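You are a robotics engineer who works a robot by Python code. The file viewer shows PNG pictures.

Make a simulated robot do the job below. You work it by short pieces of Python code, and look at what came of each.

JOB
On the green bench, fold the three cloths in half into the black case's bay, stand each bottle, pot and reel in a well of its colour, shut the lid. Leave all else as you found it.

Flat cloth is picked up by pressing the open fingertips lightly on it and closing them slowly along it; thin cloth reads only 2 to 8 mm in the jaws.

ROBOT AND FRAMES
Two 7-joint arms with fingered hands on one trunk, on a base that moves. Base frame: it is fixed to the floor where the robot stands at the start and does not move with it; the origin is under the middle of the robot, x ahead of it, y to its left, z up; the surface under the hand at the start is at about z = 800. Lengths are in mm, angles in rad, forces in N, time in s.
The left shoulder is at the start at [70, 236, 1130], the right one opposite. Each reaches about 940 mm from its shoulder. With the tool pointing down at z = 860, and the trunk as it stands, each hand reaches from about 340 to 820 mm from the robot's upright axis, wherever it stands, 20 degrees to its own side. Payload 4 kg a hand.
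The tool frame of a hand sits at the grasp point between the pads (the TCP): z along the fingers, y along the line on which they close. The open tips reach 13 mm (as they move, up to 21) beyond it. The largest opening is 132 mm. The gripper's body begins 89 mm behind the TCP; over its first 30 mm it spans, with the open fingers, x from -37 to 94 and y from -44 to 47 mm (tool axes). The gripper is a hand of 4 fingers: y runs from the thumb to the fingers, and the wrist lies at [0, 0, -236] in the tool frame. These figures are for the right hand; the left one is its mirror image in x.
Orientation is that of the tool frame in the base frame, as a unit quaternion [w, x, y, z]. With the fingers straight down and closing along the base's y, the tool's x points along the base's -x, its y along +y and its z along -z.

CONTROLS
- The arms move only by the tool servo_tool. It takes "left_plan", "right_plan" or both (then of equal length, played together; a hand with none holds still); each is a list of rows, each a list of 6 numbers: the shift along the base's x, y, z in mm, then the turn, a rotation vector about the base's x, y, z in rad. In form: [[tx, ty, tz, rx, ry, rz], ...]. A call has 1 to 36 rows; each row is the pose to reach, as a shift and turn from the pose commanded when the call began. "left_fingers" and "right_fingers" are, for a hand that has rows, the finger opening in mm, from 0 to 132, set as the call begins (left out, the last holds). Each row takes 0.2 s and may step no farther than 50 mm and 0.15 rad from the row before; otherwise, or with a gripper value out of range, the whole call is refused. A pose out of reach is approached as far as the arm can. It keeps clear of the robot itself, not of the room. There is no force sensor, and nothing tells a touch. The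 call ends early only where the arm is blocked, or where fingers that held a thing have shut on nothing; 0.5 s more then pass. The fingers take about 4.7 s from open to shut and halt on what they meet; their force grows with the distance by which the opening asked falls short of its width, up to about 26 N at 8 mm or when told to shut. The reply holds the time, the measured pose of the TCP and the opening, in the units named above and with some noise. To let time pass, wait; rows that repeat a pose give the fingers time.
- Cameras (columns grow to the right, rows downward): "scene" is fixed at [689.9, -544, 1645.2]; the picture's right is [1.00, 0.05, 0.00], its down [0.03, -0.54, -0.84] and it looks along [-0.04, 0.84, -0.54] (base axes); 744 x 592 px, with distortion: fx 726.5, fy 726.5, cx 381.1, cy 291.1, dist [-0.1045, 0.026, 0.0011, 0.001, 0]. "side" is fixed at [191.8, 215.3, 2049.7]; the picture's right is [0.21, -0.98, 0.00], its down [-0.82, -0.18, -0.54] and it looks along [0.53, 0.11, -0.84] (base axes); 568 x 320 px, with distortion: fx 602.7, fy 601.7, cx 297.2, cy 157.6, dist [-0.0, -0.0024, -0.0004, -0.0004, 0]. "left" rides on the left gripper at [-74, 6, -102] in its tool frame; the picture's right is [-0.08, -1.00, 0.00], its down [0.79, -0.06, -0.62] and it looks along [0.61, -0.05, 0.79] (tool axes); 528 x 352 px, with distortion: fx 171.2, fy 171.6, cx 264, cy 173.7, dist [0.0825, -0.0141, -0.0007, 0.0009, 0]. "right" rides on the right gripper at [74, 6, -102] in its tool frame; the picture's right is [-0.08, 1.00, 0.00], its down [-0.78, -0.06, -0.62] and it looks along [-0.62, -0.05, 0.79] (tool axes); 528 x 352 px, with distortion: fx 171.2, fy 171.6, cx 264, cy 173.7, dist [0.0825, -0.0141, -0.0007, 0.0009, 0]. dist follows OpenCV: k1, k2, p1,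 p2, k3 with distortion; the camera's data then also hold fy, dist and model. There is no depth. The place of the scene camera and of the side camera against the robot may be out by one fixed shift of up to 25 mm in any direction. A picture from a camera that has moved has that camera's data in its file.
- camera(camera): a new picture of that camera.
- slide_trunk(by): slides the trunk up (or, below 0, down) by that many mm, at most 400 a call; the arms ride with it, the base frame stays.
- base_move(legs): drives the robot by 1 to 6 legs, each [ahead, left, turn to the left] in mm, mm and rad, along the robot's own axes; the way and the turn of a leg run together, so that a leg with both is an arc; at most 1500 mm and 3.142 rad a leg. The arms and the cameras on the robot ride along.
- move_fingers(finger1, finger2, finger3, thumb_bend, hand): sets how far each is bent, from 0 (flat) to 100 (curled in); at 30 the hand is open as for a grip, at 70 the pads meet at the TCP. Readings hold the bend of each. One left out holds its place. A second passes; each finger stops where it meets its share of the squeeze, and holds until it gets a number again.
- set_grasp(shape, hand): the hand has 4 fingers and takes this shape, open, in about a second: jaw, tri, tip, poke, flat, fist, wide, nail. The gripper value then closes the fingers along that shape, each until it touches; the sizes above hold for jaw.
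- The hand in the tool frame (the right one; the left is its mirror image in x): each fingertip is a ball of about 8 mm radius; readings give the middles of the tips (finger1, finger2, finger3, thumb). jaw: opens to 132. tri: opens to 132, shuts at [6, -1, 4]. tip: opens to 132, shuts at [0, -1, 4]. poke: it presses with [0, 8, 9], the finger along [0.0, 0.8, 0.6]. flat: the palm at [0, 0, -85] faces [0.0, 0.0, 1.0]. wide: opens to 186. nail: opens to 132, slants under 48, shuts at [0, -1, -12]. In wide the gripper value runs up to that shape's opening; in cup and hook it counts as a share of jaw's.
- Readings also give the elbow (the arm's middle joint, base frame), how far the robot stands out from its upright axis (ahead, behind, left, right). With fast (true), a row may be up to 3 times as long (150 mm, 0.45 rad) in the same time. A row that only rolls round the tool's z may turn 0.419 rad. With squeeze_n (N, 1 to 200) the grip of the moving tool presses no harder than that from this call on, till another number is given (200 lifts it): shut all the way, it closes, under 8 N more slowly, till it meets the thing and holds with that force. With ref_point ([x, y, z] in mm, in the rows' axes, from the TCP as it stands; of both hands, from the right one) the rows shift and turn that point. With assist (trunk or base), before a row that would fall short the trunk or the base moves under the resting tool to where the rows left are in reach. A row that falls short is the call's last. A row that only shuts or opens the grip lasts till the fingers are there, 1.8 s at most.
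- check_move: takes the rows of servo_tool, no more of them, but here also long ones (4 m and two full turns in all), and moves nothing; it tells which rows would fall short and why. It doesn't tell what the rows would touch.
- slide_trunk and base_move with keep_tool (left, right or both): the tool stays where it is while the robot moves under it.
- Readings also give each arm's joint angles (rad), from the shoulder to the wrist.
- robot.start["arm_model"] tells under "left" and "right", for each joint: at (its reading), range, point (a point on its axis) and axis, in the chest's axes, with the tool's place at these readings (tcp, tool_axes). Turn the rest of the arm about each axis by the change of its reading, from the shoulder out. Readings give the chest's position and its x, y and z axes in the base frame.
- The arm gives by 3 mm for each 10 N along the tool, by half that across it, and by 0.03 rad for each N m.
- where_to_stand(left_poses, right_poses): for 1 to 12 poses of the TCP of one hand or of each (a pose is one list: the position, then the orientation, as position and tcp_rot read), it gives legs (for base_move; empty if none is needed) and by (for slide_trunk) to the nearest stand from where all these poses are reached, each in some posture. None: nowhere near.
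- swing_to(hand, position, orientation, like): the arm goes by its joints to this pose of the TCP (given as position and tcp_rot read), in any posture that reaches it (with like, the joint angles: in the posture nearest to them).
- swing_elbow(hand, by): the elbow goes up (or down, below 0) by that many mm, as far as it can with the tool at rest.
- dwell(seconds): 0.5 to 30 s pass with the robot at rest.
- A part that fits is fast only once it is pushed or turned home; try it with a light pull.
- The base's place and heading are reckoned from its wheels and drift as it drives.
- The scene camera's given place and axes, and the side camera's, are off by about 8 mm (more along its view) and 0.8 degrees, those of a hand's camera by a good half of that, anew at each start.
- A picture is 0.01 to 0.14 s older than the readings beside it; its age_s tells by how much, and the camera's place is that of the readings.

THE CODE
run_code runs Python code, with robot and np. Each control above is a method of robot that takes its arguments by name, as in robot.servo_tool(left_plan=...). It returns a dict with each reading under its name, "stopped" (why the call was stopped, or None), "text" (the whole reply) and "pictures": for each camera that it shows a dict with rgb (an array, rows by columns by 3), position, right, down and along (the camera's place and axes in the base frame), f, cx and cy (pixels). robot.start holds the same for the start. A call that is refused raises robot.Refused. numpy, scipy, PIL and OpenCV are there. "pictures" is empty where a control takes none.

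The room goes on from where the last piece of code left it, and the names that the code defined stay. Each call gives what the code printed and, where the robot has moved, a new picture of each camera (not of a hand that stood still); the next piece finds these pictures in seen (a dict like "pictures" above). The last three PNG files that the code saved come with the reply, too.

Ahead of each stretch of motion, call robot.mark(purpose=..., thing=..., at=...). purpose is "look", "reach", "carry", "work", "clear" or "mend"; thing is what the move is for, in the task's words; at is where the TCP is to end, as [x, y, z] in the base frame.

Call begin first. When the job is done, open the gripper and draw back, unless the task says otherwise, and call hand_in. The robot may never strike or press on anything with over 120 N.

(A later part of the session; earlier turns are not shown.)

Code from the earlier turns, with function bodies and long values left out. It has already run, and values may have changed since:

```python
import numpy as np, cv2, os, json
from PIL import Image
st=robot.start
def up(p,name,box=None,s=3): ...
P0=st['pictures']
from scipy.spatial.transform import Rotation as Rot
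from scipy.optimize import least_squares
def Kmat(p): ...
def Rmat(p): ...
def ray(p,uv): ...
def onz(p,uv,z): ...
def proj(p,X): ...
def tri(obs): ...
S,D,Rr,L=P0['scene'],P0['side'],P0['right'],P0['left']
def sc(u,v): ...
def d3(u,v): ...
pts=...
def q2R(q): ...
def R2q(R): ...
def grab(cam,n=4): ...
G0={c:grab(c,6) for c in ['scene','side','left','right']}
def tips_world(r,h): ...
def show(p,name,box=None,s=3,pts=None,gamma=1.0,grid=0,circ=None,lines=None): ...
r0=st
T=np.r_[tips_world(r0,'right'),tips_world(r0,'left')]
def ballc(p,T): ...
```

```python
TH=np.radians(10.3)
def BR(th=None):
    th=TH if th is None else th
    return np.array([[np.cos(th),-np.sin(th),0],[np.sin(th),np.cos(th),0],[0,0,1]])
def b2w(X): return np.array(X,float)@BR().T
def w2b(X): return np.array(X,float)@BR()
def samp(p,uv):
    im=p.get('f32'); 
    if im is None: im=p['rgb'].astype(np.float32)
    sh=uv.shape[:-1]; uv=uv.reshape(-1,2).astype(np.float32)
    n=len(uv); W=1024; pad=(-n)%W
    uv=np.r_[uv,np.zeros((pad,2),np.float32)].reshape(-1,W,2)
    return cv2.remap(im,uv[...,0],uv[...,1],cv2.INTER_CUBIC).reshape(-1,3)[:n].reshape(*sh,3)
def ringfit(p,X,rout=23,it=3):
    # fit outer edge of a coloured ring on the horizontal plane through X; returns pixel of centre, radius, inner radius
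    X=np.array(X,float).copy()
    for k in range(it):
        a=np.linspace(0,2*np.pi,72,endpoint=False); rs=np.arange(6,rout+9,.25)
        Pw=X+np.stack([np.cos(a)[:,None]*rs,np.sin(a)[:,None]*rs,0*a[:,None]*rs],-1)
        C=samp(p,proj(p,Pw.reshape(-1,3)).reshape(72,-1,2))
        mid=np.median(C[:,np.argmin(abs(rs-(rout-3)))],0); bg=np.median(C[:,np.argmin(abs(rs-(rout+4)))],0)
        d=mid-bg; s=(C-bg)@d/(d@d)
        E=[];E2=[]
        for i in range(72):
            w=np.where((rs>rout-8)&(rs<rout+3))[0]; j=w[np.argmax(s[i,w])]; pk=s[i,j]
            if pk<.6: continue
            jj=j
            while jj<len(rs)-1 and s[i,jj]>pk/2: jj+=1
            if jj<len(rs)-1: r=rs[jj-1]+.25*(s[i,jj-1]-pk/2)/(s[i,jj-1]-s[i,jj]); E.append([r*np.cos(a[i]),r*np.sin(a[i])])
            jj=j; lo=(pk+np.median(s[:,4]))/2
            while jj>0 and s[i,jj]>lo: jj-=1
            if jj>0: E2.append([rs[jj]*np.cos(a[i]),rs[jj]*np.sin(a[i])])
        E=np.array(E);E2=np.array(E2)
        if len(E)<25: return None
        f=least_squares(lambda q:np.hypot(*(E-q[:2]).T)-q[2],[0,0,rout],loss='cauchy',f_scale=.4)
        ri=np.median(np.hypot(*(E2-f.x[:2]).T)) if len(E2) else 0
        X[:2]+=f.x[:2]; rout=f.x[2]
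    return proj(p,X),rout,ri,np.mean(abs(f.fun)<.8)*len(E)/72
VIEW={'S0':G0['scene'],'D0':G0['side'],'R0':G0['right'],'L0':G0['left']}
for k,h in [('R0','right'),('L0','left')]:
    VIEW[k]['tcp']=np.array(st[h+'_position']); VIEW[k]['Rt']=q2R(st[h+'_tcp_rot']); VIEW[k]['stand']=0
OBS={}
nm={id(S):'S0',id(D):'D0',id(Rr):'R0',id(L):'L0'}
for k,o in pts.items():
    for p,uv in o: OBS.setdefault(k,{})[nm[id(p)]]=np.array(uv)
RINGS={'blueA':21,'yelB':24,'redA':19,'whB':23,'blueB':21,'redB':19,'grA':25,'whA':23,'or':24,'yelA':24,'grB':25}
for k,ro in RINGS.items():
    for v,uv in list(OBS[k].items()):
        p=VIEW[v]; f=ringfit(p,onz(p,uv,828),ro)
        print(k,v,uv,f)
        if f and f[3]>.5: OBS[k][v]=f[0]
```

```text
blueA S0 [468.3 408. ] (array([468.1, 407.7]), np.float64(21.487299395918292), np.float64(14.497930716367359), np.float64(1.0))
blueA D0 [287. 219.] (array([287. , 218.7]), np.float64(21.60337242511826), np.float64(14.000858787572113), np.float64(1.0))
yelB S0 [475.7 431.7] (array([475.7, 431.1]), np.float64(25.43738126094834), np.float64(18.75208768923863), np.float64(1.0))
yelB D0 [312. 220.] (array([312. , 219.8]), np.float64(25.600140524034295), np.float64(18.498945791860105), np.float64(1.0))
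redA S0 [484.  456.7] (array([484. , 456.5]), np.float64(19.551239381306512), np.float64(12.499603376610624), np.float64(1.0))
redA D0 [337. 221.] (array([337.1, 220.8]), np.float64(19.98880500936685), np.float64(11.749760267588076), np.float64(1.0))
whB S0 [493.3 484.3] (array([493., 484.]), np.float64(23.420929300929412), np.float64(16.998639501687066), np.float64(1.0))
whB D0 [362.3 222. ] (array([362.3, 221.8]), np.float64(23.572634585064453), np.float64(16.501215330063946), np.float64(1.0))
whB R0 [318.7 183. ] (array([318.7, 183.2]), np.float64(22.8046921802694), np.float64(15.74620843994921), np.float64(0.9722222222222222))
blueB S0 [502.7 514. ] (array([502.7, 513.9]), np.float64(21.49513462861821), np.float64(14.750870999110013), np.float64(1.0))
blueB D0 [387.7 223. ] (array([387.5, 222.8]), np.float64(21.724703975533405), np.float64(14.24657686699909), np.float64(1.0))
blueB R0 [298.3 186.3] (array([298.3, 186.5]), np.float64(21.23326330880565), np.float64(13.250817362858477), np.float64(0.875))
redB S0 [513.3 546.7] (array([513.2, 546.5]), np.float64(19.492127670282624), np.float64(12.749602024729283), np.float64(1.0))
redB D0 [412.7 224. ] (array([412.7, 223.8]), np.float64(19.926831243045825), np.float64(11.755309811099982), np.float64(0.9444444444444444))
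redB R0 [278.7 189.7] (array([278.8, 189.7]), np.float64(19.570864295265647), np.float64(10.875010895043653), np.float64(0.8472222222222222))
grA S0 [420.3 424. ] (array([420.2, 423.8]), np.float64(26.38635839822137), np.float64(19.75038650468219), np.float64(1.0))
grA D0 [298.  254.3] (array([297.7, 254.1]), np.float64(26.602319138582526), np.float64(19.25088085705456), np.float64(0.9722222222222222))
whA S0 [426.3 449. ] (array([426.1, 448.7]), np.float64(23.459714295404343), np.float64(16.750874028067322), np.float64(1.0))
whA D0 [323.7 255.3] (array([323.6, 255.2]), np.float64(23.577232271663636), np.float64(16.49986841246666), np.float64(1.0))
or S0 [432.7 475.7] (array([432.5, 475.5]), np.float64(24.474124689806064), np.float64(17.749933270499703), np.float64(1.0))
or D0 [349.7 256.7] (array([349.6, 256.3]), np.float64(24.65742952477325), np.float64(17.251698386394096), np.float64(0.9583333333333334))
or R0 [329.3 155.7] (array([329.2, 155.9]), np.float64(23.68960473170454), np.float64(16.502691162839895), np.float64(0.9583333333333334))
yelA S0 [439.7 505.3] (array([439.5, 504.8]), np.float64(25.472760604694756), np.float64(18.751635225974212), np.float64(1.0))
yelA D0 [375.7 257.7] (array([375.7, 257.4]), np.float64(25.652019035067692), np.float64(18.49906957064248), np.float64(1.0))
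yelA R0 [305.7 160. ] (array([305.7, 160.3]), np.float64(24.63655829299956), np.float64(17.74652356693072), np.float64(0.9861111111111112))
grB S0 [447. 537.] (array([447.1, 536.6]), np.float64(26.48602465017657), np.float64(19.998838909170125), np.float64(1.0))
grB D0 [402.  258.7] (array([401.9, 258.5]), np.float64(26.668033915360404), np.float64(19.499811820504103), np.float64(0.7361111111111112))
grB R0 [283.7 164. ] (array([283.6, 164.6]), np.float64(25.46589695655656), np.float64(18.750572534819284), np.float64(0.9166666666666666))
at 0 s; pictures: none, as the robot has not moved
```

```python
def corner(p,uv,L=14,ang=None):
    # refine a cloth corner: two edge lines within L px
    uv=np.array(uv,float); im=p['f32']
    c=np.array([[uv]],np.float32)
    a=np.linspace(0,2*np.pi,360,endpoint=False)
    for it in range(3):
        E=[[],[]]
        ring=samp(p,uv+L*.7*np.c_[np.cos(a),np.sin(a)])
        Z=ring.astype(np.float32); _,lab,cen=cv2.kmeans(Z,2,None,(3,20,.1),3,cv2.KMEANS_PP_CENTERS)
        cnt=np.bincount(lab.ravel()); ci=np.argmin(cnt); d=cen[ci]-cen[1-ci]
        am=np.angle(np.exp(1j*a[lab.ravel()==ci]).sum())
        for r in np.arange(4,L,1.):
            aa=am+np.linspace(-2.2,2.2,441); s=(samp(p,uv+r*np.c_[np.cos(aa),np.sin(aa)])-cen[1-ci])@d/(d@d)
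            for e,sg in enumerate([-1,1]):
                j=220
                if s[j]<.5: continue
                while 0<j<440 and s[j]>.5: j+=sg
                if 0<j<440: E[e].append(uv+r*np.array([np.cos(aa[j]),np.sin(aa[j])]))
        A=[];b=[]
        for e in E:
            e=np.array(e); m=e.mean(0); n=np.linalg.svd(e-m)[2][1]; A.append(n); b.append(n@m)
        uv=np.linalg.solve(A,b)
    return uv
add={'pink_near_L':{'S0':sc(149,453),'L0':d3(499,353)},'pink_near_R':{'S0':sc(126,708),'L0':d3(864,316)},
'pur_near_L':{'S0':sc(128,759),'L0':d3(933,299)},'pur_near_R':{'S0':sc(63,1138),'L0':d3(1355,272)},
'tan_near_L':{'L0':d3(1472,247)},'tan_near_R':{'R0':d3(213,48)}}
for k,o in add.items(): OBS[k]=o
for k in OBS:
    if k[:3] in('pin','pur','tan'):
        for v,uv in list(OBS[k].items()):
            try:
                c=corner(VIEW[v],uv,9 if (k.startswith('tan') and v!='R0') else 12); print(k,v,uv,c)
                if np.linalg.norm(c-uv)<2: OBS[k][v]=c
            except Exception as e: print(k,v,'fail',e)
ZG={k:'foam' for k in RINGS}
ZG.update({k:'cloth' for k in OBS if k[:3] in('pin','pur','tan')})
ZG.update({k:'rim' for k in OBS if k.startswith('case')})
SIG={k:1.0 for k in OBS}; SIG.update({k:.25 for k in RINGS}); SIG.update({k:.5 for k in OBS if k[:3] in('pin','pur','tan')})
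# fingertips seen by fixed cameras: (view, hand view, tool point, pixel, sigma)
TIPOBS=[('S0','R0',[0,74,5],[302.5,370],1.2),('S0','R0',[-23,74,5],[321.7,370.3],1.2),('S0','R0',[0,-76,4],[282.5,463],1.5),
('S0','L0',[23,74,5],[211,249.5],1.2),('S0','L0',[0,74,5],[224.8,249.3],1.2),('S0','L0',[-23,74,5],[238.5,249.3],1.2),
('D0','R0',[-23,74,5],[392.5,279],1.2),('D0','R0',[0,74,5],[390.3,293],1.2),('D0','R0',[23,74,5],[388.6,307],1.2)]
def rv(x): return Rot.from_rotvec(x).as_matrix()
STANDXY={0:np.array([0.,0,0])}
def unpack(x,idx): return {k:x[a:b] for k,(a,b) in idx.items()}
def hand_true(v,par):
    p=VIEW[v]; e=par.get('pose_'+v,np.zeros(6))+par.get('arm_'+p['cam'],np.zeros(6)); R=rv(e[3:]*1e-3); t=p['tcp']+e[:3]
    dr=par.get('stand_%d'%p['stand'],np.zeros(3)); Rz=rv([0,0,dr[2]*1e-3]); c=STANDXY[p['stand']]
    return Rz@R, Rz@(t-c)+c+np.array([dr[0],dr[1],0])   # world-correction rotation, true tcp
def corrected(v,par):
    p=VIEW[v]; q=dict(p); R=Rmat(p)
    if p['cam'] in('scene','side'):
        e=par['cam_'+p['cam']]; q['position']=p['position']+e[:3]+par['shift']; R=R@rv(e[3:]*1e-3).T
    else:
        m=par['cam_'+p['cam']]; Rt=p['Rt']; Rc,t=hand_true(v,par)
        off=p['position']-p['tcp']+Rt@m[:3]; R=R@rv(Rt@m[3:]*1e-3).T
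        q['position']=t+Rc@off; R=R@Rc.T
    q['right'],q['down'],q['along']=R
    return q
PAR={}; EXTRA=[]
def BA(verbose=True):
    global PAR
    idx={}; x0=[]; sig=[]
    def addp(k,val,s):
        val=PAR.get(k,val); idx[k]=(len(x0),len(x0)+len(val)); x0.extend(val); sig.extend(s)
    addp('shift',[0]*3,[12]*3)
    for c in['scene','side']: addp('cam_'+c,[0]*6,[6]*3+[9]*3)
    for c in['left','right']: addp('cam_'+c,[0]*6,[3]*3+[5]*3); addp('arm_'+c,[0]*6,[2]*3+[3]*3)
    used=set(v for o in OBS.values() for v in o)|set(t[1] for t in TIPOBS)|set(t[0] for t in TIPOBS)
    for v,p in VIEW.items():
        if v in used and p['cam'] in('left','right'):
            addp('pose_'+v,[0]*6,[1.2]*3+[3]*3)
            if p['stand']>0 and 'stand_%d'%p['stand'] not in idx: addp('stand_%d'%p['stand'],[0]*3,[8,8,10])
    for g,z in [('foam',828),('cloth',801),('rim',840)]: addp('z_'+g,[z],[np.inf])
    use=[k for k in OBS if len(OBS[k])>1 or (k in ZG and len(OBS[k])>0)]
    for k in use:
        o=OBS[k]; X=tri([(VIEW[v],uv) for v,uv in o.items()])[0] if len(o)>1 else onz(VIEW[list(o)[0]],list(o.values())[0],801)
        addp('X_'+k,list(X),[np.inf]*3)
    sig=np.array(sig,float); pri=np.isfinite(sig)
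    byv={}
    for k in use:
        for v,uv in OBS[k].items(): byv.setdefault(v,[]).append((k,uv))
    def res(x,rep=False):
        par=unpack(x,idx); r=[x[pri]/sig[pri]]; C={v:corrected(v,par) for v in used}
        for v,l in byv.items():
            e=proj(C[v],np.array([par['X_'+k] for k,_ in l]))-np.array([uv for _,uv in l])
            r.append((e/np.array([SIG.get(k,1.) for k,_ in l])[:,None]).ravel())
            if rep: print(v,'rms %.2f'%np.sqrt((e**2).mean()),[(k,e[i].round(1).tolist()) for i,(k,_) in enumerate(l) if np.linalg.norm(e[i])>2.5*SIG.get(k,1)])
        r.append([(par['X_'+k][2]-par['z_'+ZG[k]][0])/(.3 if ZG[k]=='foam' else .8) for k in use if k in ZG])
        for v,hv,tp,uv,s in TIPOBS:
            Rc,t=hand_true(hv,par); e=proj(C[v],t+Rc@VIEW[hv]['Rt']@np.array(tp,float))-uv; r.append(e/s)
            if rep and np.linalg.norm(e)>2*s: print('tip',v,hv,tp,e)
        for f in EXTRA: r.append(np.atleast_1d(f(par)))
        return np.concatenate(r)
    f=least_squares(res,np.array(x0,float),loss='soft_l1',f_scale=2,x_scale=1.,max_nfev=40)
    PAR=unpack(f.x,idx)
    if verbose:
        res(f.x,True); cov=np.linalg.pinv(f.jac.T@f.jac); sd=np.sqrt(np.diag(cov))
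        for k,(a,b) in idx.items():
            if not k.startswith('X_'): print(k,f.x[a:b],'+-',sd[a:b])
BA()
for k,v in PAR.items():
    if k.startswith('X_'): print(k,v,w2b(v))
```

```text
pink_far_R S0 [360.7 402.3] [360.6 402.3]
pink_far_R D0 [253.7 294.7] [253.8 294.4]
pink_far_R R0 [436.   91.3] [435.   92.1]
pink_far_L S0 [347. 321.] [340.1 303.7]
pink_far_L D0 [136.7 292. ] [136.5 291.3]
pur_far_L S0 [367.  426.7] [367. 426.]
pur_far_L D0 [282.  294.7] [281.7 294. ]
pur_far_L R0 [399.7 102. ] [399.4 102.4]
pur_far_R S0 [376. 551.] [376.1 551.1]
pur_far_R R0 [278.7 125.3] [278.1 126.1]
tan_far_L S0 [385.3 579.7] [384.9 578.8]
code6:22: RuntimeWarning: Mean of empty slice.
  e=np.array(e); m=e.mean(0); n=np.linalg.svd(e-m)[2][1]; A.append(n); b.append(n@m)
numpy/_core/_methods.py:144: RuntimeWarning: invalid value encountered in scalar divide
  ret = ret.dtype.type(ret / rcount)
tan_far_L D0 fail 1-dimensional array given. Array must be at least two-dimensional
tan_far_L R0 [260.  132.7] [260.8 132.4]
tan_far_R D0 [542.  308.7] [542.1 308. ]
tan_far_R R0 [166. 152.] [165.8 152.5]
pink_near_L S0 [219.3 330.7] [218.6 330.2]
pink_near_L L0 [166.  117.3] [165.1 117.8]
pink_near_R S0 [211.7 415.7] [211.  415.3]
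pink_near_R L0 [287.7 105. ] [287.8 105.4]
pur_near_L S0 [212.3 432.7] [212.3 432.6]
pur_near_L L0 [310.7  99.3] [309.6 100.4]
pur_near_R S0 [190.7 559. ] [189.7 559.3]
pur_near_R L0 [451.3  90.3] [447.3  97.8]
tan_near_L L0 [490.3  82. ] [490.1  82. ]
tan_near_R R0 [70.7 15.7] [70.1 15.6]
S0 rms 0.23 []
D0 rms 0.29 []
R0 rms 0.25 []
L0 rms 0.09 []
tip S0 R0 [0, -76, 4] [ 0.6 -3.3]
shift [ -5.5  -0.2 -19.7] +- [5.4 5.8 7.1]
cam_scene [ 1.5  2.  -5.5  5.7 13.1 -6. ] +- [4.9 5.2 5.2 2.7 4.2 3.6]
cam_side [-2.9 -2.1  1.2  2.   5.5 -1.9] +- [5.  5.2 5.1 4.5 4.2 3.8]
cam_left [-1.9 -3.7 -1.2  7.5 -2.   3.2] +- [2.2 3.  2.2 5.4 4.6 4.2]
arm_left [-0.3 -1.9  0.5 -1.9 -0.6 -1.1] +- [1.7 2.1 1.8 3.1 3.  2.9]
cam_right [ 1.3  4.1 -2.1 -0.9 -1.4 -3.4] +- [1.7 2.  1.9 3.8 4.1 4. ]
arm_right [ 0.4  1.9 -0.1  0.8 -0.6  0.5] +- [1.7 2.1 1.7 2.8 2.9 2.8]
pose_R0 [ 0.2  0.6 -0.   0.8 -0.6  0.5] +- [1.1 1.2 1.1 2.8 2.9 2.8]
pose_L0 [-0.1 -0.6  0.2 -1.9 -0.6 -1.1] +- [1.1 1.2 1.2 3.1 3.  2.9]
z_foam [819.7] +- [3.4]
z_cloth [797.4] +- [3.6]
z_rim [830.4] +- [3.9]
X_blueA [779.  366.6 819.6] [832.  221.4 819.6]
X_yelB [787.9 311.3 819.6] [830.9 165.4 819.6]
X_redA [797.  255.9 819.6] [829.9 109.3 819.6]
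X_whB [806.2 200.4 819.7] [829.   53.  819.7]
X_blueB [815.2 144.8 819.6] [828.   -3.3 819.6]
X_redB [824.3  89.4 819.6] [827.  -59.4 819.6]
X_grA [700.2 325.7 819.7] [747.1 195.2 819.7]
X_whA [709.2 270.2 819.7] [746.1 139.  819.7]
X_or [718.3 214.8 819.7] [745.1  82.9 819.7]
X_yelA [727.4 159.1 819.7] [744.1  26.5 819.7]
X_grB [736.4 103.6 819.7] [743.1 -29.8 819.7]
X_pink_far_R [599.4 399.8 797.7] [661.3 286.2 797.7]
X_pink_far_L [555.1 645.5 797.1] [661.6 535.9 797.1]
X_pur_far_L [613.1 342.2 797.4] [664.4 227.1 797.4]
X_pur_far_R [640.8  93.1 797.9] [647.2 -23.  797.9]
X_tan_far_L [654.2  50.  797.4] [652.6 -67.7 797.4]
X_tan_far_R [ 695.7 -198.4  797.3] [ 649.1 -319.6  797.3]
X_lidTL_in [ 808.6  708.  1010.4] [ 922.1  552.  1010.4]
X_lidTL_out [ 857.8  715.5 1003.8] [ 971.9  550.6 1003.8]
X_lidTR_in [ 913.1   70.8 1012.1] [ 911.   -93.6 1012.1]
X_lidTR_out [ 962.    76.4 1006.9] [ 960.1  -96.8 1006.9]
X_caseFL [594.5 672.8 830.6] [705.3 555.7 830.6]
X_caseBL [775.4 704.  830.3] [888.7 554.  830.3]
X_caseFR [697.5  33.2 830.2] [692.2 -92.1 830.2]
X_caseBR [878.7  63.7 830.7] [875.9 -94.5 830.7]
X_white2top [937.   38.5 843.9] [ 928.8 -129.6  843.9]
X_pink_near_L [303.7 605.3 797.4] [407.1 541.2 797.4]
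X_pink_near_R [348.5 358.3 797.4] [407.  290.3 797.4]
X_pur_near_L [360.3 317.5 797.2] [411.2 247.9 797.2]
X_pur_near_R [387.5  68.9 797.2] [393.6  -1.5 797.2]
X_tan_near_L [403.   15.6 797.4] [399.3 -56.7 797.4]
X_tan_near_R [ 444.1 -235.9  797.4] [ 394.7 -311.5  797.4]
at 0 s; pictures: none, as the robot has not moved
```

```python
TH=np.radians(9.3)
def CV(v): return corrected(v,PAR)
def ortho(p,z,ur,vr,s=1.5,name=None,gamma=.7,grid=50,pts=None,lines=None):
    us=np.arange(ur[1],ur[0],-1/s); vs=np.arange(vr[1],vr[0],-1/s)
    U,V=np.meshgrid(us,vs,indexing='ij'); Pw=b2w(np.stack([U,V,0*U+z],-1).reshape(-1,3))
    c=(Pw-p['position'])@Rmat(p).T; uv=proj(p,Pw); bad=(c[:,2]<=1)|(np.hypot(c[:,0],c[:,1])>2.1*c[:,2]); uv[bad]=-50
    im=np.clip(samp(p,uv.reshape(*U.shape,2)),0,255); im=(255*(im/255)**gamma).astype(np.uint8).copy()
    f=lambda q:(int(round((vr[1]-q[1])*s*16)),int(round((ur[1]-q[0])*s*16)))
    if grid:
        for u in range(int(ur[0]//grid+1)*grid,int(ur[1]),grid):
            cv2.putText(im,str(u),(2,f((u,0))[1]//16+4),0,.4,(255,255,0),1)
            for v in range(int(vr[0]//grid+1)*grid,int(vr[1]),grid): cv2.circle(im,f((u,v)),20,(255,255,0),-1,cv2.LINE_AA,4)
        for v in range(int(vr[0]//grid+1)*grid,int(vr[1]),grid): cv2.putText(im,str(v),(f((0,v))[0]//16-12,12),0,.4,(255,255,0),1)
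    if pts is not None:
        for q in pts: cv2.circle(im,f(q),40,(0,255,255),-1,cv2.LINE_AA,4)
    if lines is not None:
        for ln in lines: cv2.polylines(im,[np.array([f(q) for q in ln],np.int32)],False,(255,0,255),1,cv2.LINE_AA,4)
    if name: Image.fromarray(im).save(name)
    return im
a=ortho(CV('S0'),797,(340,1080),(-400,660),1.3,'a.png')
b=ortho(CV('R0'),797,(340,1080),(-400,660),1.3,'b.png')
c=ortho(CV('D0'),797,(600,1080),(-400,660),1.4,'c.png')
for k,v in PAR.items():
    if k.startswith('X_'): print(k,w2b(v))
```

```text
X_blueA [828.  235.9 819.6]
X_yelB [827.9 179.9 819.6]
X_redA [827.9 123.7 819.6]
X_whB [827.9  67.5 819.7]
X_blueB [827.9  11.2 819.6]
X_redB [827.9 -45.  819.6]
X_grA [743.6 208.2 819.7]
X_whA [743.5 152.  819.7]
X_or [743.6  95.8 819.7]
X_yelA [743.5  39.5 819.7]
X_grB [743.5 -16.8 819.7]
X_pink_far_R [656.2 297.7 797.7]
X_pink_far_L [652.1 547.4 797.1]
X_pur_far_L [660.3 238.6 797.4]
X_pur_far_R [647.5 -11.7 797.9]
X_tan_far_L [653.7 -56.3 797.4]
X_tan_far_R [ 654.5 -308.2  797.3]
X_lidTL_in [ 912.3  568.  1010.4]
X_lidTL_out [ 962.1  567.5 1003.8]
X_lidTR_in [ 912.5  -77.7 1012.1]
X_lidTR_out [ 961.7  -80.  1006.9]
X_caseFL [695.5 567.9 830.6]
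X_caseBL [878.9 569.4 830.3]
X_caseFR [693.7 -80.  830.2]
X_caseBR [877.4 -79.2 830.7]
X_white2top [ 930.9 -113.4  843.9]
X_pink_near_L [397.6 548.2 797.4]
X_pink_near_R [401.8 297.3 797.4]
X_pur_near_L [406.9 255.1 797.2]
X_pur_near_R [393.6   5.4 797.2]
X_tan_near_L [400.2 -49.7 797.4]
X_tan_near_R [ 400.1 -304.6  797.4]
at 0 s; pictures: a.png, b.png, c.png
```

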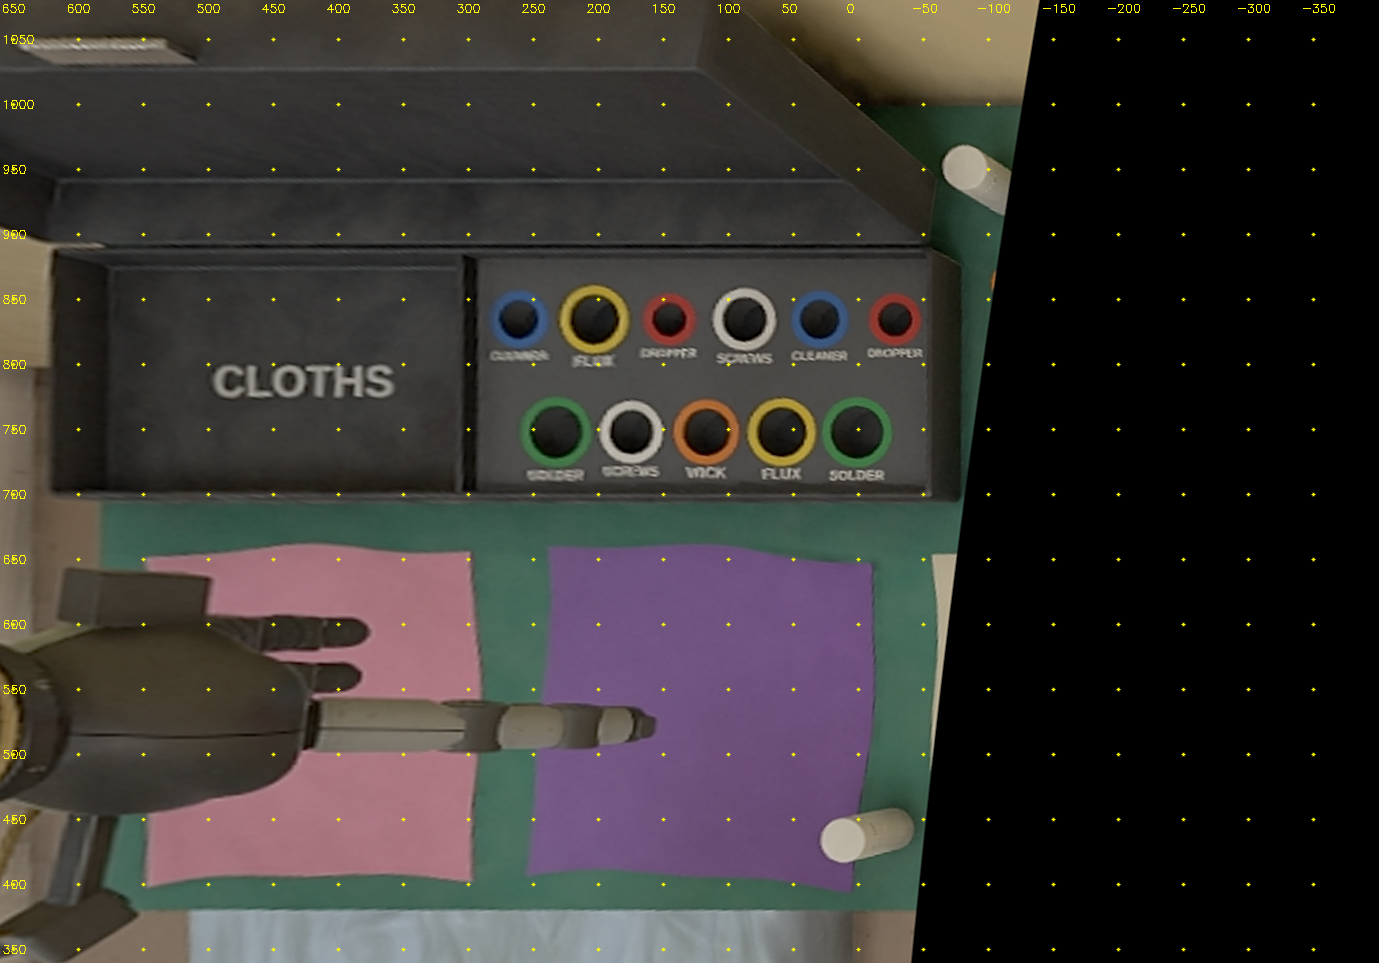

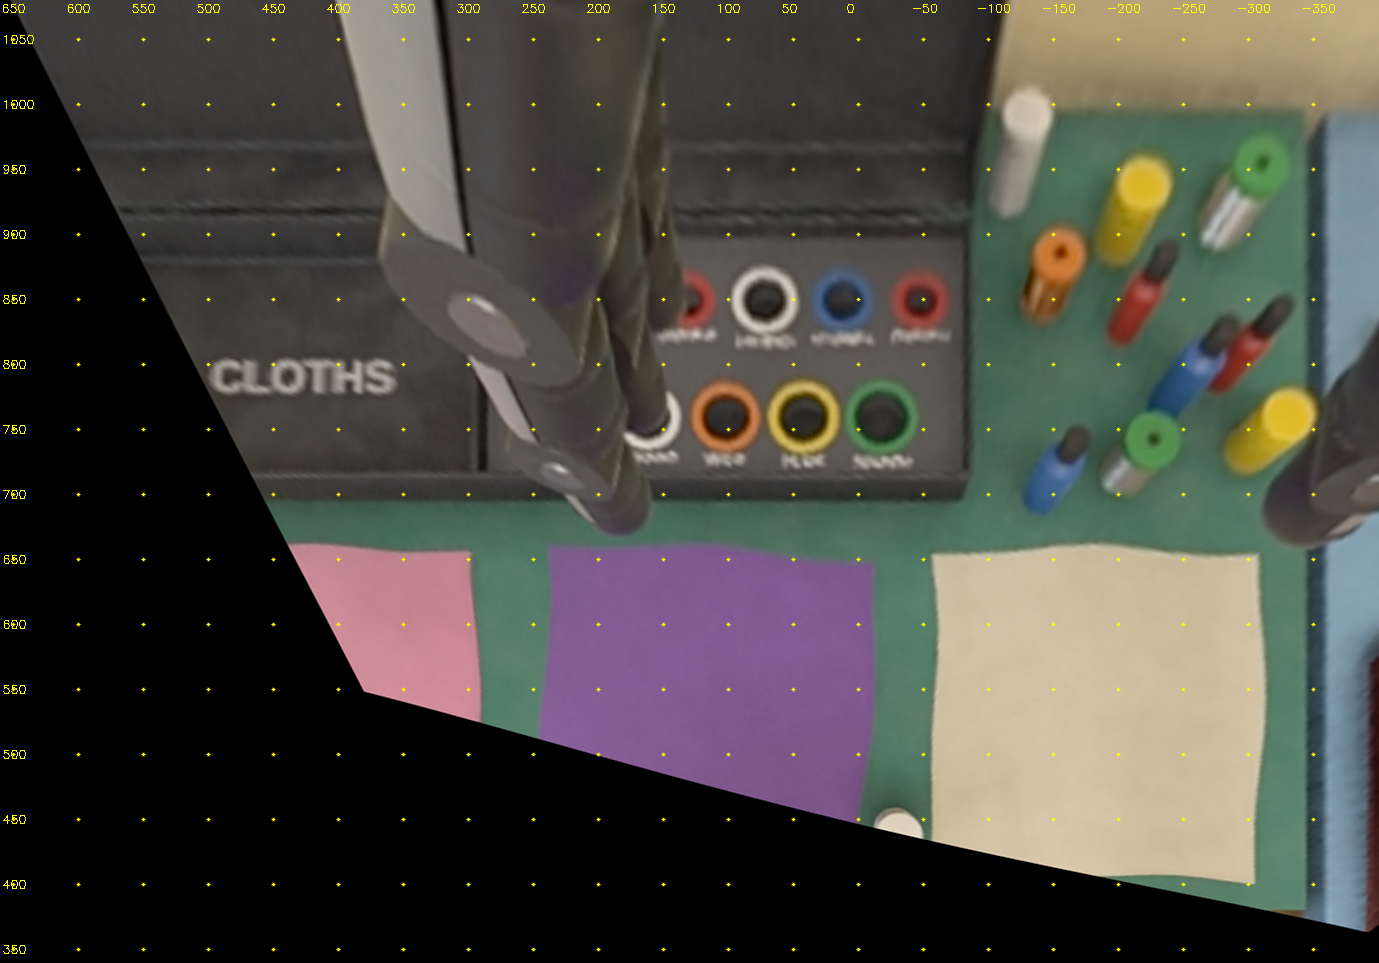

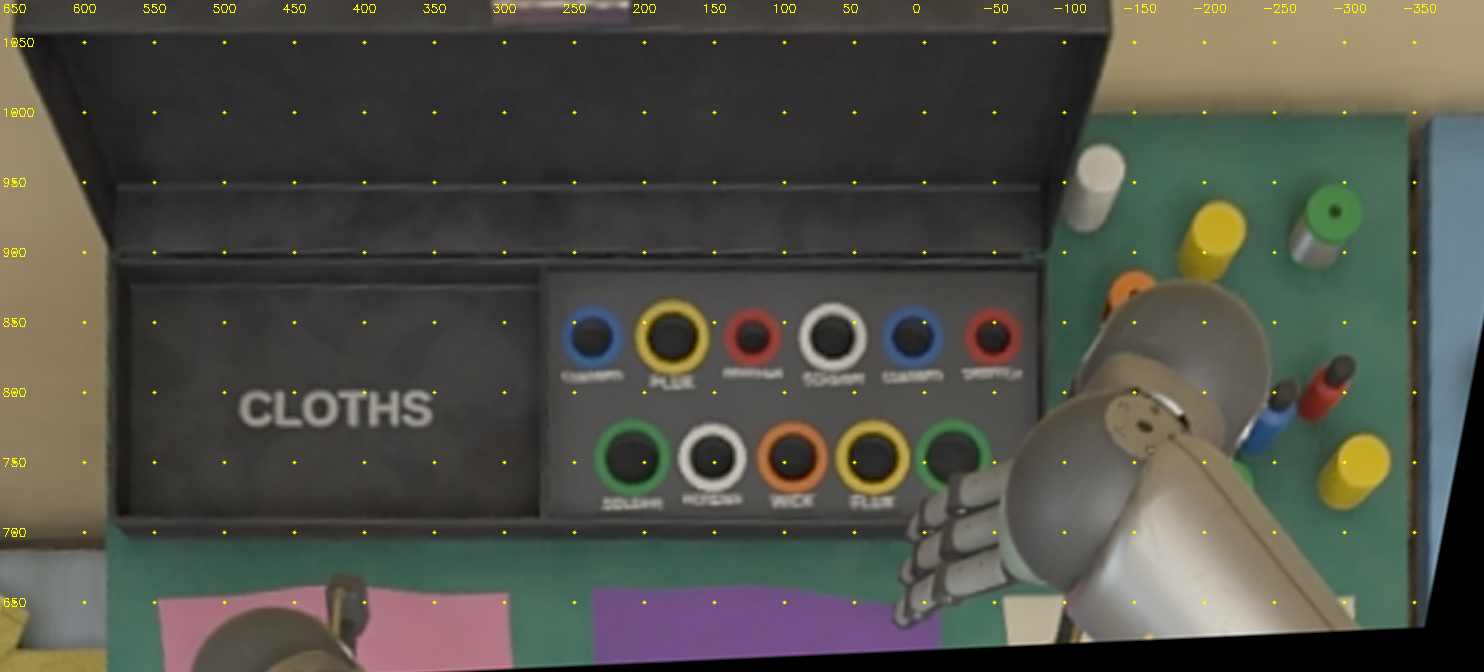

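```python
from scipy.interpolate import PchipInterpolator
RD=dict(st)   # last readings
CMD={h:[np.array(st[h+'_position'],float),q2R(st[h+'_tcp_rot'])] for h in('left','right')}
def ori(yaw=0,tilt=0,lean=0):
    # bench-frame: yaw=0 -> tool y along +v (fingers left), z down. tilt>0: fingers point away (+u). lean>0: fingers point to +v
    R0=np.array([[-1,0,0],[0,1,0],[0,0,-1.]]).T
    return BR()@rv([np.radians(lean),0,0])@rv([0,-np.radians(tilt),0])@rv([0,0,np.radians(yaw)])@R0
def dense(start,wps,rad=30,N=400):
    # polyline with rounded corners; returns positions and rotvecs (from start) at N samples of waypoint index
    P=np.array([start[0]]+[w[0] for w in wps],float); Rs=[start[1]]+[w[1] for w in wps]
    V=np.array([Rot.from_matrix(R@start[1].T).as_rotvec() for R in Rs])
    return np.c_[P-P[0],V]
def plan(targets,step=36,rstep=.12,rad=30,nmin=2,ease=2.,hold=0,endslow=None):
    # targets: {hand:[(pos,R),...]} equal waypoint counts
    hs=list(targets); Q=np.concatenate([dense(CMD[h],targets[h]) for h in hs],1)
    def dist(a,b):
        d=(b-a).reshape(-1,6); return max(np.linalg.norm(d[:,:3],axis=1).max()/step,np.linalg.norm(d[:,3:],axis=1).max()/rstep)
    path=[Q[0]]; rads=rad if np.ndim(rad) else [rad]*len(Q)
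    for i in range(1,len(Q)-1):
        l0=dist(Q[i-1],Q[i]); l1=dist(Q[i],Q[i+1]); r=rads[i-1]/step
        if l0<1e-9 or l1<1e-9: continue
        a=Q[i]+(Q[i-1]-Q[i])*min(r/l0,.5); b=Q[i]+(Q[i+1]-Q[i])*min(r/l1,.5)
        for t in np.linspace(0,1,12): path.append((1-t)**2*a+2*t*(1-t)*Q[i]+t*t*b)
    path.append(Q[-1]); path=np.array(path)
    s=np.r_[0,np.cumsum([dist(a,b)+1e-9 for a,b in zip(path[:-1],path[1:])])]; Ltot=s[-1]
    e0=ease; e1=ease if endslow is None else endslow
    n=max(nmin,int(np.ceil(Ltot+(e0+e1)/2)))
    tt=np.linspace(0,n,n*20+1); vel=np.minimum(1,np.minimum((tt+1e-6)/max(e0,1e-6),(n-tt+1e-6)/max(e1,1e-6)))
    ss=np.r_[0,np.cumsum((vel[1:]+vel[:-1])/2)]; ss=ss/ss[-1]*Ltot; ss=ss[20::20]
    rows=np.array([np.interp(ss,s,path[:,j]) for j in range(path.shape[1])]).T
    if hold: rows=np.r_[rows,np.repeat(rows[-1:],hold,0)]
    return {h:rows[:,6*i:6*i+6] for i,h in enumerate(hs)}
def report(r,hs=('left','right')):
    if r.get('stopped'): print('STOPPED:',r['stopped'])
    for h in hs:
        p=np.array(r[h+'_position']); e=Rot.from_matrix(q2R(r[h+'_tcp_rot'])@CMD[h][1].T).as_rotvec()
        print(h,'uvz',w2b(p),'err',w2b(p-CMD[h][0]),'rot',w2b(e)*1000,'w',r[h+'_gripper_width'],'bend',r[h+'_bend'])
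def run(rows,fing=None,quiet=False,**kw):
    global RD
    hs=list(rows); n=len(rows[hs[0]])
    assert n<=36,n
    args={h+'_plan':np.round(rows[h],4).tolist() for h in hs}
    for h,w in (fing or {}).items(): args[h+'_fingers']=float(w)
    r=robot.servo_tool(**args,**kw); RD=r
    for h in hs: CMD[h]=[CMD[h][0]+rows[h][-1,:3],rv(rows[h][-1,3:])@CMD[h][1]]
    if not quiet: print('t',r['time'],'rows',n); report(r,hs)
    return r
def chk(rows):
    r=robot.check_move(**{h+'_plan':np.round(rows[h],4).tolist() for h in rows}); print(len(list(rows.values())[0]),r['text']); return r
def mark(p,t,at): robot.mark(purpose=p,thing=t,at=[float(round(x,1)) for x in at])
Rc=ori(90)
print(Rc.round(2))
tg={'left':[(b2w([530,-102,900]),Rc),(b2w([530,-102,815]),Rc)],'right':[(b2w([530,-262,900]),Rc),(b2w([530,-262,815]),Rc)]}
chk(plan(tg))
def P7(u,v,z,R): return list(map(float,b2w([u,v,z])))+list(map(float,R2q(R)))
for name,lp,rp in [('bay',[P7(850,498,930,ori(90,25)),P7(730,498,830,ori(90,35))],[P7(850,338,930,ori(90,25)),P7(730,338,830,ori(90,35))]),
 ('bay+pink+purple',[P7(850,498,930,ori(90,25)),P7(730,498,830,ori(90,35)),P7(529,501,815,Rc),P7(529,202,815,Rc)],[P7(850,338,930,ori(90,25)),P7(730,338,830,ori(90,35)),P7(529,341,815,Rc),P7(529,42,815,Rc)]),
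 ('all',[P7(850,498,930,ori(90,25)),P7(730,498,830,ori(90,35)),P7(529,501,815,Rc),P7(529,-102,815,Rc)],[P7(850,338,930,ori(90,25)),P7(730,338,830,ori(90,35)),P7(529,341,815,Rc),P7(529,-262,815,Rc)])]:
    print(name,robot.where_to_stand(left_poses=lp,right_poses=rp)['text'])
```

```text
[[ 0.2 -1.   0. ]
 [-1.  -0.2  0. ]
 [ 0.   0.  -1. ]]
19 left hand would fall short: row 11, 12, 13, 14, 15, 16, 17, 18, 19 (row 11: joint 2, 5 at its end (1 is at the shoulder); short by 24.0 mm and 0.087 rad; the last pose is in reach with the trunk moved by 100.0 mm; with assist the robot looks for a place from which the rows are in reach)
left fingertips at the last pose, as now bent (base frame): [[462.0, -5.0, 811.0], [465.0, -28.0, 811.0], [469.0, -51.0, 811.0], [613.0, -4.0, 812.0]]
right fingertips at the last pose, as now bent (base frame): [[495.0, -209.0, 811.0], [491.0, -186.0, 811.0], [487.0, -163.0, 811.0], [638.0, -162.0, 812.0]]
bay legs: [[225.0, 225.0, 0.0], [0.0, 0.0, 0.262]]
by: 0.0
bay+pink+purple legs: [[150.0, 300.0, 0.0], [0.0, 0.0, 0.262]]
by: 100.0
all legs: None
by: None
at 0 s; pictures: scene, side
```

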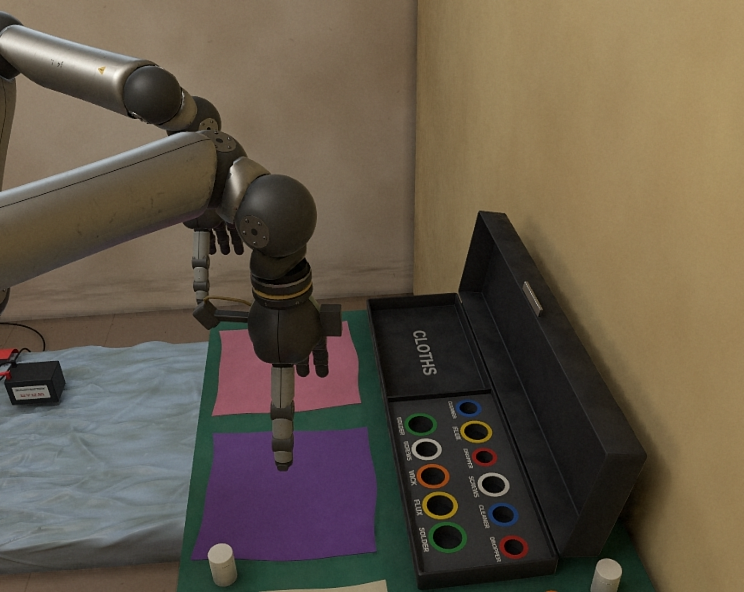

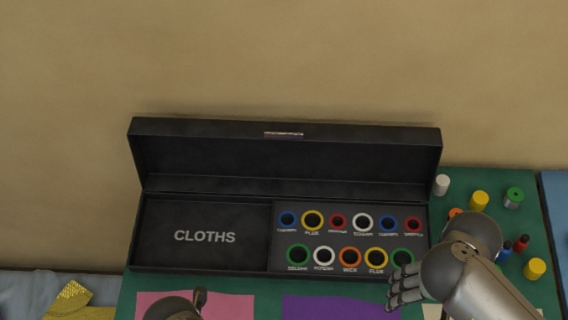

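```python
AM=st['arm_model']
def rodr(a,t):
    K=np.array([[0,-a[2],a[1]],[a[2],0,-a[0]],[-a[1],a[0],0]]); return np.eye(3)+np.sin(t)*K+(1-np.cos(t))*K@K
MOD={h:dict(at=np.array(AM[h]['at']),pt=np.array(AM[h]['point']),ax=np.array(AM[h]['axis'])/np.linalg.norm(AM[h]['axis'],axis=1,keepdims=True),rg=np.array(AM[h]['range']),tcp=np.array(AM[h]['tcp']),R=Rot.from_matrix(np.array(AM[h]['tool_axes']).T).as_matrix()) for h in AM}
def fk(h,q):
    m=MOD[h]; R=np.eye(3); t=np.zeros(3); P=[];A=[]
    for i in range(7):
        P.append(R@m['pt'][i]+t); A.append(R@m['ax'][i])
        Ri=rodr(m['ax'][i],q[i]-m['at'][i]); t=t+R@(m['pt'][i]-Ri@m['pt'][i]); R=R@Ri
    return R@m['tcp']+t,R@m['R'],np.array(P),np.array(A)
def ik(h,p,R,q0,n=60,cent=.1):
    m=MOD[h]; q=np.array(q0,float); lo,hi=m['rg'].T; mid=(lo+hi)/2; hw=(hi-lo)/2
    for it in range(n):
        t,Rq,P,A=fk(h,q); e=np.r_[(p-t)/300,Rot.from_matrix(R@Rq.T).as_rotvec()]
        J=np.r_[np.cross(A,t-P).T/300,A.T]
        g=-np.sign(q-mid)*(abs(q-mid)/hw)**5*cent*(it<n-8)
        free=np.ones(7,bool)
        for k in range(3):
            Jf=J*free; Jp=Jf.T@np.linalg.inv(Jf@Jf.T+1e-4*np.eye(6)); dq=Jp@e+(np.eye(7)-Jp@Jf)@(g*free)
            b=((q<=lo+1e-6)&(dq<0))|((q>=hi-1e-6)&(dq>0))
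            if not b.any(): break
            free&=~b
        dq*=min(1,.3/max(abs(dq).max(),1e-9)); q=np.clip(q+dq,lo,hi)
    t,Rq,P,A=fk(h,q); err=np.linalg.norm(p-t)+300*np.linalg.norm(Rot.from_matrix(R@Rq.T).as_rotvec())
    return q,err,np.minimum(q-lo,hi-q),P
def chest(stand):  # stand=(u,v,heading deg in bench frame,trunk)
    Rz=rv([0,0,TH+np.radians(stand[2])]); return b2w([stand[0],stand[1],1130+stand[3]])+Rz@[8,4.5,0],Rz
def test(h,stand,poses,q0=None,v=False):
    c,Rz=chest(stand); q=RD[h+'_joint angles'] if q0 is None else q0; worst=9
    for (u,R) in poses:
        q,e,mg,P=ik(h,Rz.T@(b2w(u)-c),Rz.T@R,q,40); s=mg.min() if e<3 else -e/300
        if v: print(h,u,'q',np.round(q,2).tolist(),'err %.0f'%e,'margin %.2f j%d'%(mg.min(),mg.argmin()+1),'elbow',w2b(Rz@P[3]+c))
        worst=min(worst,s)
    return worst
s0=(-5,-1.5,-9.35,0)
for tr in [0,100,200,300]:
    s=(*s0[:3],tr); print(tr)
    test('left',s,[([530,-102,900],Rc),([530,-102,815],Rc),([530,-102,1000],Rc)],v=True)
    test('right',s,[([530,-262,900],Rc),([530,-262,815],Rc),([530,-262,1000],Rc)],v=True)
```

```text
0
left [530, -102, 900] q [-1.15, 2.57, 1.29, 1.96, -1.11, 0.26, 0.03] err 168 margin 0.00 j1 elbow [ 414.6  336.2 1249.2]
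left [530, -102, 815] q [-1.15, 2.57, 1.08, 2.0, -0.91, 0.17, 0.02] err 189 margin 0.00 j1 elbow [ 416.2  338.1 1243.2]
left [530, -102, 1000] q [-1.15, 2.57, 1.6, 1.89, -1.47, 0.37, -0.03] err 170 margin 0.00 j1 elbow [ 411.1  335.8 1258.4]
right [530, -262, 900] q [2.12, 0.45, -2.17, 1.64, -1.2, 0.46, -0.6] err 0 margin 0.27 j5 elbow [ 292.6 -415.5 1283.9]
right [530, -262, 815] q [1.88, 0.48, -2.07, 1.61, -1.22, 0.26, -0.63] err 0 margin 0.25 j5 elbow [ 314.1 -429.6 1213.2]
right [530, -262, 1000] q [2.3, 0.4, -2.18, 1.57, -1.3, 0.67, -0.69] err 0 margin 0.17 j5 elbow [ 266.7 -395.5 1337.4]
100
left [530, -102, 900] q [-1.15, 2.57, 1.05, 2.0, -0.88, 0.15, 0.02] err 194 margin 0.00 j1 elbow [ 416.4  338.5 1342.2]
left [530, -102, 815] q [-1.15, 2.57, 0.86, 2.03, -0.69, 0.06, -0.02] err 235 margin 0.00 j1 elbow [ 417.1  341.3 1337. ]
left [530, -102, 1000] q [-1.15, 2.57, 1.29, 1.96, -1.11, 0.26, 0.03] err 168 margin 0.00 j1 elbow [ 414.6  336.2 1349.2]
right [530, -262, 900] q [1.89, 0.46, -2.13, 1.61, -1.15, 0.27, -0.61] err 0 margin 0.32 j5 elbow [ 316.9 -424.4 1315.1]
right [530, -262, 815] q [1.62, 0.48, -1.99, 1.5, -1.18, 0.08, -0.71] err 0 margin 0.29 j5 elbow [ 326.8 -428.5 1234.2]
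right [530, -262, 1000] q [2.07, 0.47, -2.09, 1.63, -1.27, 0.43, -0.63] err 0 margin 0.20 j5 elbow [ 295.6 -422.2 1370.6]
200
left [530, -102, 900] q [-1.15, 2.57, 0.82, 2.03, -0.66, 0.05, -0.03] err 244 margin 0.00 j1 elbow [ 417.2  341.9 1436.2]
left [530, -102, 815] q [-1.15, 2.57, 0.77, 2.12, -0.66, -0.12, -0.04] err 301 margin 0.00 j1 elbow [ 417.3  342.9 1434.8]
left [530, -102, 1000] q [-1.15, 2.57, 1.05, 2.0, -0.88, 0.15, 0.02] err 194 margin 0.00 j1 elbow [ 416.4  338.5 1442.2]
right [530, -262, 900] q [1.65, 0.44, -2.1, 1.49, -1.08, 0.11, -0.68] err 0 margin 0.38 j5 elbow [ 331.7 -420.  1341.1]
right [530, -262, 815] q [1.37, 0.43, -1.91, 1.29, -1.12, -0.06, -0.86] err 0 margin 0.35 j5 elbow [ 326.8 -412.1 1253.9]
right [530, -262, 1000] q [1.81, 0.5, -2.01, 1.59, -1.25, 0.2, -0.66] err 0 margin 0.22 j5 elbow [ 316.7 -433.5 1393.1]
300
left [530, -102, 900] q [-1.15, 2.57, 0.75, 2.12, -0.64, -0.12, -0.04] err 310 margin 0.00 j1 elbow [ 417.3  343.2 1534.4]
left [530, -102, 815] q [-1.15, 2.57, 0.64, 2.09, -0.54, -0.09, -0.09] err 364 margin 0.00 j1 elbow [ 417.2  345.6 1531.7]
left [530, -102, 1000] q [-1.15, 2.57, 0.83, 2.04, -0.66, 0.05, -0.03] err 244 margin 0.00 j1 elbow [ 417.2  341.9 1536.2]
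right [530, -262, 900] q [1.41, 0.39, -2.06, 1.27, -1.01, 0.01, -0.81] err 0 margin 0.46 j5 elbow [ 334.9 -401.3 1363.4]
right [530, -262, 815] q [1.13, 0.32, -1.82, 0.95, -1.02, -0.13, -1.08] err 0 margin 0.45 j5 elbow [ 317.9 -371.7 1278.6]
right [530, -262, 1000] q [1.53, 0.49, -1.88, 1.45, -1.24, 0.0, -0.76] err 0 margin 0.23 j5 elbow [ 324.1 -431.3 1406.7]
at 0 s; pictures: none, as the robot has not moved
```

```python
qn={'left':[2.0,0.0,-2.0,1.3,-1.2,0.6,0.0],'right':[2.0,0.3,-2.0,1.5,-1.2,0.5,-0.6]}
rng=np.random.default_rng(0)
def multi(h,stand,u,R,n=14):
    c,Rz=chest(stand); out=[]
    for i in range(n):
        q0=rng.uniform(*(MOD[h]['rg'].T*.8)); q,e,mg,P=ik(h,Rz.T@(b2w(u)-c),Rz.T@R,q0,70)
        if e<3: out.append((round(mg.min(),2),np.round(q,2).tolist(),w2b(Rz@P[3]+c).round().tolist()))
    for o in sorted(out,reverse=True): print(o)
multi('left',(*s0[:3],100),[530,-102,815],Rc)
for tr in [0,100,200]:
    s=(*s0[:3],tr); print(tr)
    test('left',s,[([530,-102,900],Rc),([530,-102,815],Rc),([530,-102,1000],Rc)],q0=qn['left'],v=True)
```

```text
(np.float64(0.28), [1.6, 0.04, -1.98, 1.33, -1.18, 0.13, -0.1], [449.0, 150.0, 1230.0])
(np.float64(0.26), [1.59, 0.05, -1.95, 1.32, -1.21, 0.11, -0.12], [449.0, 152.0, 1225.0])
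(np.float64(0.25), [1.58, 0.05, -1.94, 1.32, -1.21, 0.1, -0.12], [449.0, 152.0, 1224.0])
(np.float64(0.25), [1.58, 0.05, -1.94, 1.32, -1.21, 0.1, -0.12], [449.0, 152.0, 1224.0])
(np.float64(0.03), [0.42, -0.25, -0.38, 1.49, -0.14, -1.98, -2.4], [254.0, 98.0, 939.0])
0
left [530, -102, 900] q [2.06, 0.05, -2.03, 1.49, -1.18, 0.52, 0.02] err 0 margin 0.29 j5 elbow [ 415.8  159.  1281.9]
left [530, -102, 815] q [1.86, 0.05, -2.02, 1.46, -1.17, 0.34, 0.0] err 0 margin 0.30 j5 elbow [ 438.6  155.7 1219. ]
left [530, -102, 1000] q [2.27, 0.02, -2.07, 1.43, -1.2, 0.76, -0.03] err 0 margin 0.26 j5 elbow [ 375.3  154.4 1344.2]
100
left [530, -102, 900] q [1.82, 0.05, -2.02, 1.45, -1.17, 0.31, -0.01] err 0 margin 0.30 j5 elbow [ 441.6  155.1 1306.1]
left [530, -102, 815] q [1.61, 0.04, -1.99, 1.33, -1.17, 0.14, -0.1] err 0 margin 0.29 j5 elbow [ 448.8  149.3 1232.6]
left [530, -102, 1000] q [2.04, 0.05, -2.01, 1.48, -1.2, 0.51, 0.01] err 0 margin 0.27 j5 elbow [ 417.5  160.  1378.8]
200
left [530, -102, 900] q [1.58, 0.03, -2.0, 1.31, -1.16, 0.12, -0.11] err 0 margin 0.31 j5 elbow [ 448.2  147.1 1321.8]
left [530, -102, 815] q [1.34, 0.0, -1.91, 1.09, -1.16, -0.05, -0.29] err 0 margin 0.30 j5 elbow [ 434.3  137.6 1242.2]
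left [530, -102, 1000] q [1.79, 0.06, -1.97, 1.44, -1.21, 0.28, -0.03] err 0 margin 0.25 j5 elbow [ 444.   157.9 1397.4]
at 0 s; pictures: none, as the robot has not moved
```

```python
for z in [0,100,200]:
    print(z,'mattress edge scene',w2b(onz(CV('S0'),[[5,566],[170,570],[5,575],[170,580]],z)).round(0).tolist())
    print(z,'mattress edge left',w2b(onz(CV('L0'),[d3(680,370),d3(700,500),d3(735,670)],z)).round(0).tolist())
for z in [100,200,300,400]:
    print(z,'base',onz(CV('L0'),[d3(838,355),d3(836,450),d3(900,512),d3(1130,365),d3(1080,470),d3(1110,325),d3(920,460),d3(1030,465)],z).round(0).tolist())
a=ortho(CV('L0'),0,(-900,500),(-900,1300),.5,'a.png',grid=200)
show(G0['scene'],'b.png',(0,250,260,592),3,gamma=.6)
show(G0['left'],'c.png',(200,60,528,300),4,gamma=.6)
```

```text
0 mattress edge scene [[-301.0, 662.0, 0.0], [154.0, 607.0, 0.0], [-292.0, 632.0, 0.0], [158.0, 575.0, 0.0]]
0 mattress edge left [[75.0, 632.0, 0.0], [-290.0, 661.0, 0.0], [-1053.0, 684.0, 0.0]]
100 mattress edge scene [[-246.0, 581.0, 100.0], [181.0, 529.0, 100.0], [-238.0, 553.0, 100.0], [184.0, 500.0, 100.0]]
100 mattress edge left [[113.0, 606.0, 100.0], [-220.0, 633.0, 100.0], [-917.0, 654.0, 100.0]]
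200 mattress edge scene [[-191.0, 501.0, 200.0], [208.0, 452.0, 200.0], [-183.0, 474.0, 200.0], [211.0, 424.0, 200.0]]
200 mattress edge left [[151.0, 581.0, 200.0], [-150.0, 605.0, 200.0], [-781.0, 624.0, 200.0]]
100 base [[70.0, 290.0, 100.0], [-152.0, 266.0, 100.0], [-321.0, 80.0, 100.0], [82.0, -306.0, 100.0], [-169.0, -314.0, 100.0], [157.0, -229.0, 100.0], [-165.0, 64.0, 100.0], [-162.0, -195.0, 100.0]]
200 base [[106.0, 302.0, 200.0], [-95.0, 280.0, 200.0], [-247.0, 112.0, 200.0], [117.0, -237.0, 200.0], [-110.0, -245.0, 200.0], [185.0, -168.0, 200.0], [-107.0, 98.0, 200.0], [-104.0, -137.0, 200.0]]
300 base [[142.0, 314.0, 300.0], [-37.0, 294.0, 300.0], [-174.0, 144.0, 300.0], [152.0, -169.0, 300.0], [-51.0, -176.0, 300.0], [213.0, -107.0, 300.0], [-48.0, 131.0, 300.0], [-46.0, -79.0, 300.0]]
400 base [[178.0, 326.0, 400.0], [20.0, 308.0, 400.0], [-100.0, 175.0, 400.0], [187.0, -100.0, 400.0], [8.0, -107.0, 400.0], [241.0, -46.0, 400.0], [10.0, 164.0, 400.0], [13.0, -21.0, 400.0]]
at 0 s; pictures: a.png, b.png, c.png
```

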